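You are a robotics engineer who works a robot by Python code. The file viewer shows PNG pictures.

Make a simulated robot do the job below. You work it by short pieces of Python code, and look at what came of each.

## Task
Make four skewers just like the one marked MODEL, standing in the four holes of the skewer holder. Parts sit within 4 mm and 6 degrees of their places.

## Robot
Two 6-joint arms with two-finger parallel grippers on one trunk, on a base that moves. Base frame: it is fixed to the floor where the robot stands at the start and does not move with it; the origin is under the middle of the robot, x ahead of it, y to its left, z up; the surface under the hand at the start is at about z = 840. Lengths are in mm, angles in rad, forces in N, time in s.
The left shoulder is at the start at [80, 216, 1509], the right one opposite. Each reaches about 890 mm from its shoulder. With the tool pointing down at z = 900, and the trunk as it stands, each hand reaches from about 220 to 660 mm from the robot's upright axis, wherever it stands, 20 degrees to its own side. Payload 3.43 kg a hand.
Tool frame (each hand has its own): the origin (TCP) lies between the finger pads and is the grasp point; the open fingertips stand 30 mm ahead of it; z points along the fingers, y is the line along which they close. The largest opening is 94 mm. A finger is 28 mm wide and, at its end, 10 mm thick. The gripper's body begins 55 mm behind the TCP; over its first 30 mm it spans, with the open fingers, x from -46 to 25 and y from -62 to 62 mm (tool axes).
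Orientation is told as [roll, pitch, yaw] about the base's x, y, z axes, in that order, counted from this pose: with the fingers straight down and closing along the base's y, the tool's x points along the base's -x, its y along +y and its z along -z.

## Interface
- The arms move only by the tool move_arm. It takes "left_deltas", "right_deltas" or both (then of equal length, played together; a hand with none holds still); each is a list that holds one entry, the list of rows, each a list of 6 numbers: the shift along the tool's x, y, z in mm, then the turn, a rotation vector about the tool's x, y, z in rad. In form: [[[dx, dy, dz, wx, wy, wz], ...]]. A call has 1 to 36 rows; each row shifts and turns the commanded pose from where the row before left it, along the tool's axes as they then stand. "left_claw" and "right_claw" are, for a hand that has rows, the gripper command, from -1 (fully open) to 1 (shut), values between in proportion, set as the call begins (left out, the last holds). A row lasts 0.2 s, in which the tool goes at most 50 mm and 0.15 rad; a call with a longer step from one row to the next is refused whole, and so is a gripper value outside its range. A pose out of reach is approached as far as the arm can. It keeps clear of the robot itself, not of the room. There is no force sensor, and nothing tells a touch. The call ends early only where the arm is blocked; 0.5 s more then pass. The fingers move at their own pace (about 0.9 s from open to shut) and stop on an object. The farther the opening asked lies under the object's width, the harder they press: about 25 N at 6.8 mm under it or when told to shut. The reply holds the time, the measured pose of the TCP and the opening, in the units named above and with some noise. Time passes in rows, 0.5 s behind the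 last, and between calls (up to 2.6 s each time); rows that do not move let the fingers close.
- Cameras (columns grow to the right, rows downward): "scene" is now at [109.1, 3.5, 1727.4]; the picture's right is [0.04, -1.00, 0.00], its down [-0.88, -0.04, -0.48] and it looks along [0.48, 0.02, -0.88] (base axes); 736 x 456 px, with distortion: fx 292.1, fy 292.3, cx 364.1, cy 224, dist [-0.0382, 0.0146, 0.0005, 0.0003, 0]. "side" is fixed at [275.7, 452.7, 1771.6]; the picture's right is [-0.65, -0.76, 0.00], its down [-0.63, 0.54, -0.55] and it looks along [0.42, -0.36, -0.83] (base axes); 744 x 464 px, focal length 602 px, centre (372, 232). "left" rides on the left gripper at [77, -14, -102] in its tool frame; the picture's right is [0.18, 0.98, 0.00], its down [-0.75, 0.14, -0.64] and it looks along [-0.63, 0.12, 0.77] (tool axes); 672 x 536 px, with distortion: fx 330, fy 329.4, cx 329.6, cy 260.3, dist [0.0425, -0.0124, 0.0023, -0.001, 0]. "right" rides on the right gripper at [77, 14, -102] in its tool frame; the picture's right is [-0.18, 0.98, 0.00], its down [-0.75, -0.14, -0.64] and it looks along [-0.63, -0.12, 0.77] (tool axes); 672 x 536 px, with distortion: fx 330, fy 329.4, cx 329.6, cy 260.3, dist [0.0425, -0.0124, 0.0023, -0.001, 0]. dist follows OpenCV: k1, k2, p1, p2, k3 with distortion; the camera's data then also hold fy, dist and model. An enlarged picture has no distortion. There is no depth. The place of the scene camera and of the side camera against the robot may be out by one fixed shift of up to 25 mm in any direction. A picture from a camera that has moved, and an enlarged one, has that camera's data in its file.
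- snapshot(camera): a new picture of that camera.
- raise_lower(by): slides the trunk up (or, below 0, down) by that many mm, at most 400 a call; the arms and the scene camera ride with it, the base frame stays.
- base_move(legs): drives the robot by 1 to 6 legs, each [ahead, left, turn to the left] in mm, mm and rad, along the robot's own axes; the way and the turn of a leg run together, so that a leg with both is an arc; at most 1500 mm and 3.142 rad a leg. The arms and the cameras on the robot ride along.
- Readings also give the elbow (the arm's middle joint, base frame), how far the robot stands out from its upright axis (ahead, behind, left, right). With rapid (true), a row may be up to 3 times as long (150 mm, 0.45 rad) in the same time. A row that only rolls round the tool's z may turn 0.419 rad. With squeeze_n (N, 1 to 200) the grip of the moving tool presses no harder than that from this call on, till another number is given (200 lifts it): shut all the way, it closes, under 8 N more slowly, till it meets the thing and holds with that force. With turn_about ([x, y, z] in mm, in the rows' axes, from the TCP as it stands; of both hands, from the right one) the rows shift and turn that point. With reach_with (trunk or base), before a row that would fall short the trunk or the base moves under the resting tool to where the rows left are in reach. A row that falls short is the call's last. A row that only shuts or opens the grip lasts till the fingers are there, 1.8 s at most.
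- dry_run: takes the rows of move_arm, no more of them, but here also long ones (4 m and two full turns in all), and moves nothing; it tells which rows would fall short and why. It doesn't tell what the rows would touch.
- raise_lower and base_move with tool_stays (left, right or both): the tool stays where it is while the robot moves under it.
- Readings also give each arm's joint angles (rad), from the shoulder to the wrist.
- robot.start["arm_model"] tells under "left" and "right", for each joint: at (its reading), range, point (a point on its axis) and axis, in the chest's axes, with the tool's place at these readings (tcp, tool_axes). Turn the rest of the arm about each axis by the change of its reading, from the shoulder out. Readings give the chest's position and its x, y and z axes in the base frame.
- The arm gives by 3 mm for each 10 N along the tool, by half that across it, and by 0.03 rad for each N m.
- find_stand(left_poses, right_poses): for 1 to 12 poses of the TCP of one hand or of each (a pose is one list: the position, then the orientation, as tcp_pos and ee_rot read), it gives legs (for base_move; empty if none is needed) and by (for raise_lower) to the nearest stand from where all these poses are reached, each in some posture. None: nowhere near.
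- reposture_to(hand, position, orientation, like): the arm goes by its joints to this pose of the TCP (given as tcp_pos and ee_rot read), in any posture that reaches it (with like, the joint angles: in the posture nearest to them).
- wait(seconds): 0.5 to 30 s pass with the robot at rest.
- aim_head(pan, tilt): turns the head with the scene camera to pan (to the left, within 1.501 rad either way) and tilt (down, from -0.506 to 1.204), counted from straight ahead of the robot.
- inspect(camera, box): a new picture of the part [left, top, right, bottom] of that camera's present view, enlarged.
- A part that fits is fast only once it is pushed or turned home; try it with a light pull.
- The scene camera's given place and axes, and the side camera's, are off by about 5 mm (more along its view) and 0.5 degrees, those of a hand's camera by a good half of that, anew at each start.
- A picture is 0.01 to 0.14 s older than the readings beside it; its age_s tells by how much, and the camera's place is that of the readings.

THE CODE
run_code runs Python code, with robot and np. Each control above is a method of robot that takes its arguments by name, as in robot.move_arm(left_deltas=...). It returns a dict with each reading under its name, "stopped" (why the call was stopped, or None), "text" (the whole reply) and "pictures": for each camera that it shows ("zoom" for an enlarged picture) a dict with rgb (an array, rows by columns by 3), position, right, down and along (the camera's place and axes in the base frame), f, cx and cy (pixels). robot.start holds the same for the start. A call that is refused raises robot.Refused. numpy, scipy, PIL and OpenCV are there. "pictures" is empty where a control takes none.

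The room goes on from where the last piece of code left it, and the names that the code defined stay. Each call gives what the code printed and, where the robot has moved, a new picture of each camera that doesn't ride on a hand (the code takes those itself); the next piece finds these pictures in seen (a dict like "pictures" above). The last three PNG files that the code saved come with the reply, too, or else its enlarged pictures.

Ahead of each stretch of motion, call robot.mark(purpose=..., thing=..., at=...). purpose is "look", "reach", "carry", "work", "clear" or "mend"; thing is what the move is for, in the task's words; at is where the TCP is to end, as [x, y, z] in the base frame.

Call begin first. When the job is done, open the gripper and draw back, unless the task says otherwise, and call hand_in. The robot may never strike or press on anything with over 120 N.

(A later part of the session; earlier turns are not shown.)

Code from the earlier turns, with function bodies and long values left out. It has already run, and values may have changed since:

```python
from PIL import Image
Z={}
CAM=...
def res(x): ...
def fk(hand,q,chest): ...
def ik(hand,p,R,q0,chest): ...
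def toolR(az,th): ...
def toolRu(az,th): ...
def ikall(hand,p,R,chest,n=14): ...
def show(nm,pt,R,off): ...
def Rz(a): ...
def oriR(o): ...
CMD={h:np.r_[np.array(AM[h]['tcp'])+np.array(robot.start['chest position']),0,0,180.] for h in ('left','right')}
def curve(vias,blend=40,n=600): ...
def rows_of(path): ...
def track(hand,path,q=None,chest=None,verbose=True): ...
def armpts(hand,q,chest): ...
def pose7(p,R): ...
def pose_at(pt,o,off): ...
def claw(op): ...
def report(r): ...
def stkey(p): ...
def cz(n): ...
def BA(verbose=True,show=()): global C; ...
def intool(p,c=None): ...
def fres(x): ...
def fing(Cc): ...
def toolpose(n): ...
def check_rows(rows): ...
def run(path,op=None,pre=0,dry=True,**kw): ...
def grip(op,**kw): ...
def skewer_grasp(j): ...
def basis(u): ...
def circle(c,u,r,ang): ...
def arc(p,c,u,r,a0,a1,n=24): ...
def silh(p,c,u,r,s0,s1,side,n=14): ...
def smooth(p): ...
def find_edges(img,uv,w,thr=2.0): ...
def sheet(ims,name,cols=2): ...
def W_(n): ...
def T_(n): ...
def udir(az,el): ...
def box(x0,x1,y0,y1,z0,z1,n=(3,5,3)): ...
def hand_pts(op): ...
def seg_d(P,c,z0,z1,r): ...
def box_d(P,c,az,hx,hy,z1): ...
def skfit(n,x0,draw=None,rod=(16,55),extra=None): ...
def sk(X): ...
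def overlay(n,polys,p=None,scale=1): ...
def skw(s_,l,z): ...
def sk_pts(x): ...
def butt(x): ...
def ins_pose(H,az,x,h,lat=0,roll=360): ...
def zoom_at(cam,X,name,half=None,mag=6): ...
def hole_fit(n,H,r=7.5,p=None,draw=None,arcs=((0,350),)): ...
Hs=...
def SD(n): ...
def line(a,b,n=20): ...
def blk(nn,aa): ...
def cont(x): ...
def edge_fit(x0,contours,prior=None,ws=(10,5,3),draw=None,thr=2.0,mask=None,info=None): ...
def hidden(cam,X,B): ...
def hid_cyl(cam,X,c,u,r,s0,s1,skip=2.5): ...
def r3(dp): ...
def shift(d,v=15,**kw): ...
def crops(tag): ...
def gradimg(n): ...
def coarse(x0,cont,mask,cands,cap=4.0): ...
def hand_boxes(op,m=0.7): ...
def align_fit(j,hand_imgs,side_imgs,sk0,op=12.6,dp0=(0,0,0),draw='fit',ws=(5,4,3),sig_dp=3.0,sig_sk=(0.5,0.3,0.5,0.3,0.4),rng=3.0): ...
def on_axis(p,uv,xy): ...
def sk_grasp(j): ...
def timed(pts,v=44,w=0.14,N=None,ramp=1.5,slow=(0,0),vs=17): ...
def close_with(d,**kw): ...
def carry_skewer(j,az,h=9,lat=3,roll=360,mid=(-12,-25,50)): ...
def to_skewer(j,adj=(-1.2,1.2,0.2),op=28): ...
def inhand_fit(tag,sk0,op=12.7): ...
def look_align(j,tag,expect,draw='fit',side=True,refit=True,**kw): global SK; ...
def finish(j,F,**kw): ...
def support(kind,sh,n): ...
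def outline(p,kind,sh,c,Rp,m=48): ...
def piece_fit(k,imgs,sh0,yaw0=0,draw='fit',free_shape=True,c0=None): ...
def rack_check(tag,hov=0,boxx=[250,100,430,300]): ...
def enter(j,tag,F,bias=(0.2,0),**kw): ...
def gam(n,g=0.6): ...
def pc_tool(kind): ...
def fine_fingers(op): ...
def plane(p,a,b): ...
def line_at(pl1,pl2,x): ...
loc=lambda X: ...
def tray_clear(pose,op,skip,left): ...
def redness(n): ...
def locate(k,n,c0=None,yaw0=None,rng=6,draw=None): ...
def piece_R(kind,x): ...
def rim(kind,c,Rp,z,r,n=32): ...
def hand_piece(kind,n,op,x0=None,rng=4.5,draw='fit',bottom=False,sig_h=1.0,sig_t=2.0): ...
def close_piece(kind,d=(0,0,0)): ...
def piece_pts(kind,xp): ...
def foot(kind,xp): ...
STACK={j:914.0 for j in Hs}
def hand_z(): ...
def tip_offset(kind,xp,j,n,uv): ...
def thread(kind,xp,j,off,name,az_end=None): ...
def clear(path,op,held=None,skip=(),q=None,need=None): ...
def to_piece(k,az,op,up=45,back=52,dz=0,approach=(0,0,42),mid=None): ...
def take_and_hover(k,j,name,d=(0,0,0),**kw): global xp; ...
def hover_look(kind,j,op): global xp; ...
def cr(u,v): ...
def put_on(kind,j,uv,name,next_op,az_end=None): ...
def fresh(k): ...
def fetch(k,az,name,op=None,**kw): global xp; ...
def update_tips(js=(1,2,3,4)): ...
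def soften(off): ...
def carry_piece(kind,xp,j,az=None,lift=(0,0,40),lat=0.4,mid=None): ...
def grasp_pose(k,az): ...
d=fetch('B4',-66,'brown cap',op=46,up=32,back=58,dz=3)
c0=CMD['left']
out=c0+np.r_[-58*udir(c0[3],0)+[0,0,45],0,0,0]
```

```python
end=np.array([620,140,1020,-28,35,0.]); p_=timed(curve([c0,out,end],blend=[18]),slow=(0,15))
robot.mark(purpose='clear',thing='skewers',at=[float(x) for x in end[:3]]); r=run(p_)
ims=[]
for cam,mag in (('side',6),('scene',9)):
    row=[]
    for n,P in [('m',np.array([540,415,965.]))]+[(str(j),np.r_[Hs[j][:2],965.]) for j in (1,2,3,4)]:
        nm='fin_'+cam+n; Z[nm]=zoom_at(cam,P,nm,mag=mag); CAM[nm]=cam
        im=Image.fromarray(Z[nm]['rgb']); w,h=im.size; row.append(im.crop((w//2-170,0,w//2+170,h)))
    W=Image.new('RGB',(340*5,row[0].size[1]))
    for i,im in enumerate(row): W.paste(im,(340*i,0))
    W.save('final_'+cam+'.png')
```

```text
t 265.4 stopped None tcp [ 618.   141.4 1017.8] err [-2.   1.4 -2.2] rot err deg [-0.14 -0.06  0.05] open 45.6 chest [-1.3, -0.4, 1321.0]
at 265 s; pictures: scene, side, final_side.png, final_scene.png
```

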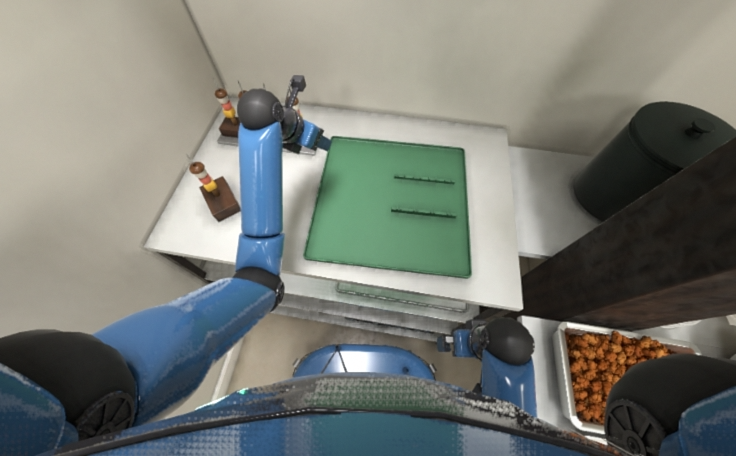

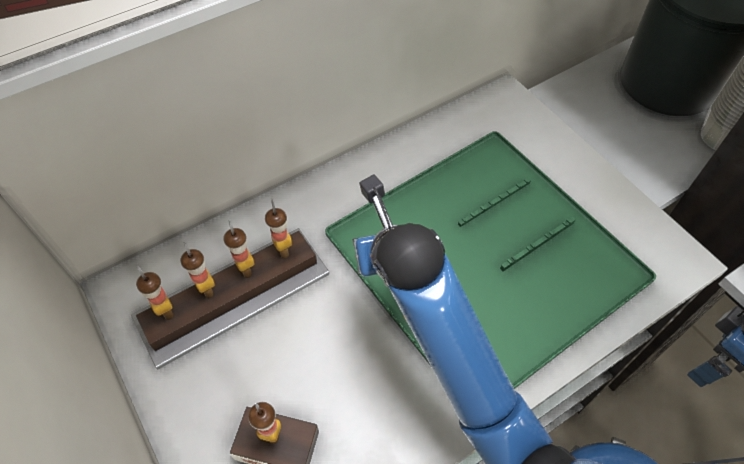

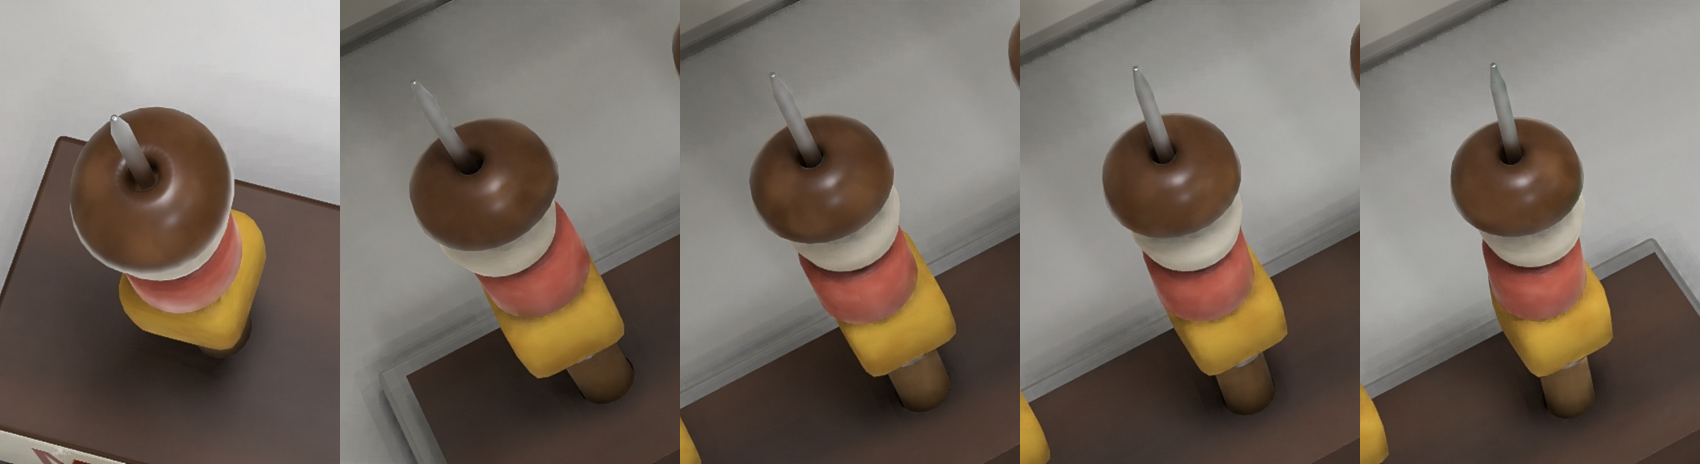

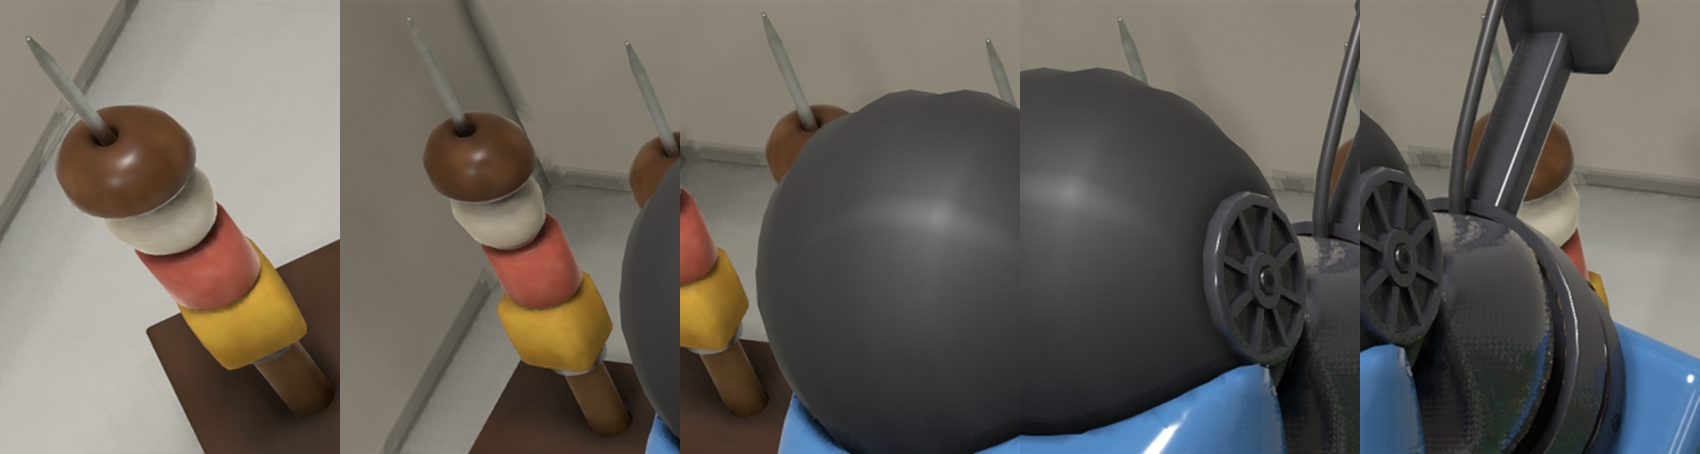

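```python
def ray_h(nm,uv,xy):
    p=Z[nm]; o=np.array(p['position'],float); 
    dv=np.array(p['along'])+(uv[0]-p['cx'])/p['f']*np.array(p['right'])+(uv[1]-p['cy'])/p['f']*np.array(p['down'])
    t=((np.array(xy)-o[:2])@dv[:2])/(dv[:2]@dv[:2]); X=o+t*dv; return X[2],np.linalg.norm(X[:2]-xy)
px={'m':((114,117),(143,174)),'1':((74,82),(131,161)),'2':((93,74),(131,156)),'3':((115,67),(143,153)),'4':((133,64),(151,153))}
for n,(a,b) in px.items():
    xy=np.array([540,415.]) if n=='m' else Hs[int(n)][:2]
    try:
        A=on_axis('fin_side'+n,(a[0]+202,a[1]),xy); B=on_axis('fin_side'+n,(b[0]+202,b[1]),xy); print(n,'side cal',A,B)
    except Exception as e: print('err',e)
    A=ray_h('fin_side'+n,(a[0]+202,a[1]),xy); B=ray_h('fin_side'+n,(b[0]+202,b[1]),xy); print(n,'bare rod over cap %.1f'%(A[0]-B[0]))
for n,(a,b) in {'m':((28,38),(106,134)),'1':((69,19),(123,127)),'2':((84,14),(128,121))}.items():
    xy=np.array([540,415.]) if n=='m' else Hs[int(n)][:2]
    A=ray_h('fin_scene'+n,(a[0]+198,a[1]),xy); B=ray_h('fin_scene'+n,(b[0]+198,b[1]),xy); print(n,'scene: bare rod over cap %.1f'%(A[0]-B[0]))
L=robot.snapshot(camera='left')['pictures']['left']; Image.fromarray(L['rgb']).save('left_end.png')
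```

```text
err 'str' object has no attribute 'get'
m bare rod over cap 37.8
err 'str' object has no attribute 'get'
1 bare rod over cap 39.1
err 'str' object has no attribute 'get'
2 bare rod over cap 37.1
err 'str' object has no attribute 'get'
3 bare rod over cap 37.7
err 'str' object has no attribute 'get'
4 bare rod over cap 38.3
m scene: bare rod over cap 37.3
1 scene: bare rod over cap 37.6
2 scene: bare rod over cap 36.3
at 265 s; pictures: left_end.png
```

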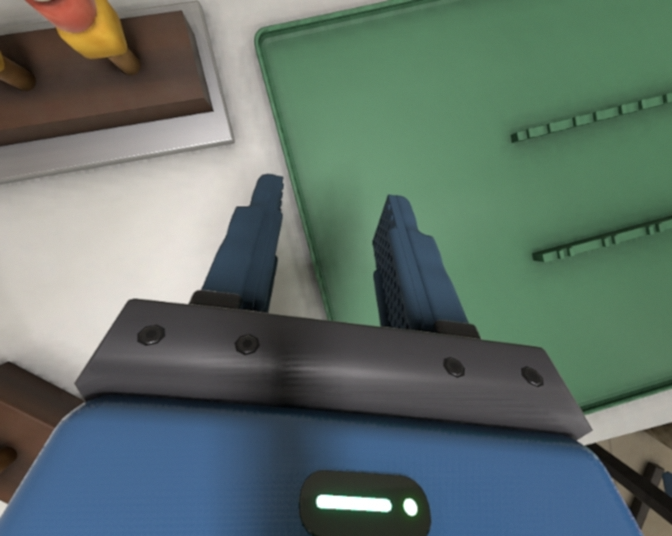

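```python
for n,(a,b) in px.items():
    xy=np.array([540,415.]) if n=='m' else Hs[int(n)][:2]
    p=Z['fin_side'+n]
    A=on_axis(p,(a[0]+202,a[1]),xy); B=on_axis(p,(b[0]+202,b[1]),xy); print(n,'tip',np.round(A,1),'off axis %.1f'%np.linalg.norm(A[:2]-xy),'cap top z %.1f'%B[2])
```

```text
m tip [ 539.4  411.2 1055. ] off axis 3.8 cap top z 1017.2
1 tip [ 807.8  426.8 1049.7] off axis 4.2 cap top z 1010.7
2 tip [ 798.1  357.  1051. ] off axis 4.4 cap top z 1014.0
3 tip [ 788.7  288.  1051.8] off axis 3.9 cap top z 1014.2
4 tip [ 779.2  218.5 1052.5] off axis 3.9 cap top z 1014.2
at 265 s; pictures: none, as the robot has not moved
```

```python
for n,(a,b) in px.items():
    xy=np.array([540,415.]) if n=='m' else Hs[int(n)][:2]
    p=T_('fin_side'+n)
    A=on_axis(p,(a[0]+202,a[1]),xy); B=on_axis(p,(b[0]+202,b[1]),xy); print(n,'tip',np.round(A,1),'off axis %.1f'%np.linalg.norm(A[:2]-xy),'cap top z %.1f'%B[2])
for n,(a,b) in {'m':((28,38),(106,134)),'1':((69,19),(123,127)),'2':((84,14),(128,121)),'3':((101,19),None)}.items():
    xy=np.array([540,415.]) if n=='m' else Hs[int(n)][:2]
    p=T_('fin_scene'+n); A=on_axis(p,(a[0]+198,a[1]),xy); print(n,'scene tip',np.round(A,1),'off axis %.1f'%np.linalg.norm(A[:2]-xy), None if b is None else round(on_axis(p,(b[0]+198,b[1]),xy)[2],1))
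```

```text
m tip [ 555.4    2.1 -415.1] off axis 413.2 cap top z -403.1
1 tip [ 868.2  257.  -869. ] off axis 184.1 cap top z -842.5
2 tip [ 845.1  187.7 -920.3] off axis 179.7 cap top z -887.9
3 tip [ 821.2  117.9 -970.6] off axis 176.6 cap top z -931.7
4 tip [  796.1    46.9 -1020.6] off axis 175.8 cap top z -975.0
m scene tip [ 541.7  413.2 -853.9] off axis 2.5 -838.9
1 scene tip [  550.5   621.  -1575.6] off axis 319.9 -1583.2
2 scene tip [  582.    552.6 -1707.3] off axis 289.2 -1696.6
3 scene tip [  627.2   473.5 -1884.9] off axis 243.9 None
at 265 s; pictures: none, as the robot has not moved
```

```python
for n,(a,b) in px.items():
    xy=np.array([540,415.]) if n=='m' else Hs[int(n)][:2]
    p=SD('fin_side'+n)
    A=on_axis(p,(a[0]+202,a[1]),xy); B=on_axis(p,(b[0]+202,b[1]),xy); print(n,'tip',np.round(A,1),'off axis %.1f'%np.linalg.norm(A[:2]-xy),'cap top z %.1f'%B[2])
```

```text
m tip [ 539.9  414.5 1044.6] off axis 0.5 cap top z 1006.0
1 tip [ 808.   430.7 1040.1] off axis 0.3 cap top z 1000.6
2 tip [ 798.8  360.7 1040.7] off axis 0.6 cap top z 1003.2
3 tip [ 789.8  291.4 1041. ] off axis 0.3 cap top z 1002.9
4 tip [ 780.7  221.6 1041.1] off axis 0.5 cap top z 1002.4
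at 265 s; pictures: none, as the robot has not moved
```

Request:
hand_in()

```text
Handed in.
```

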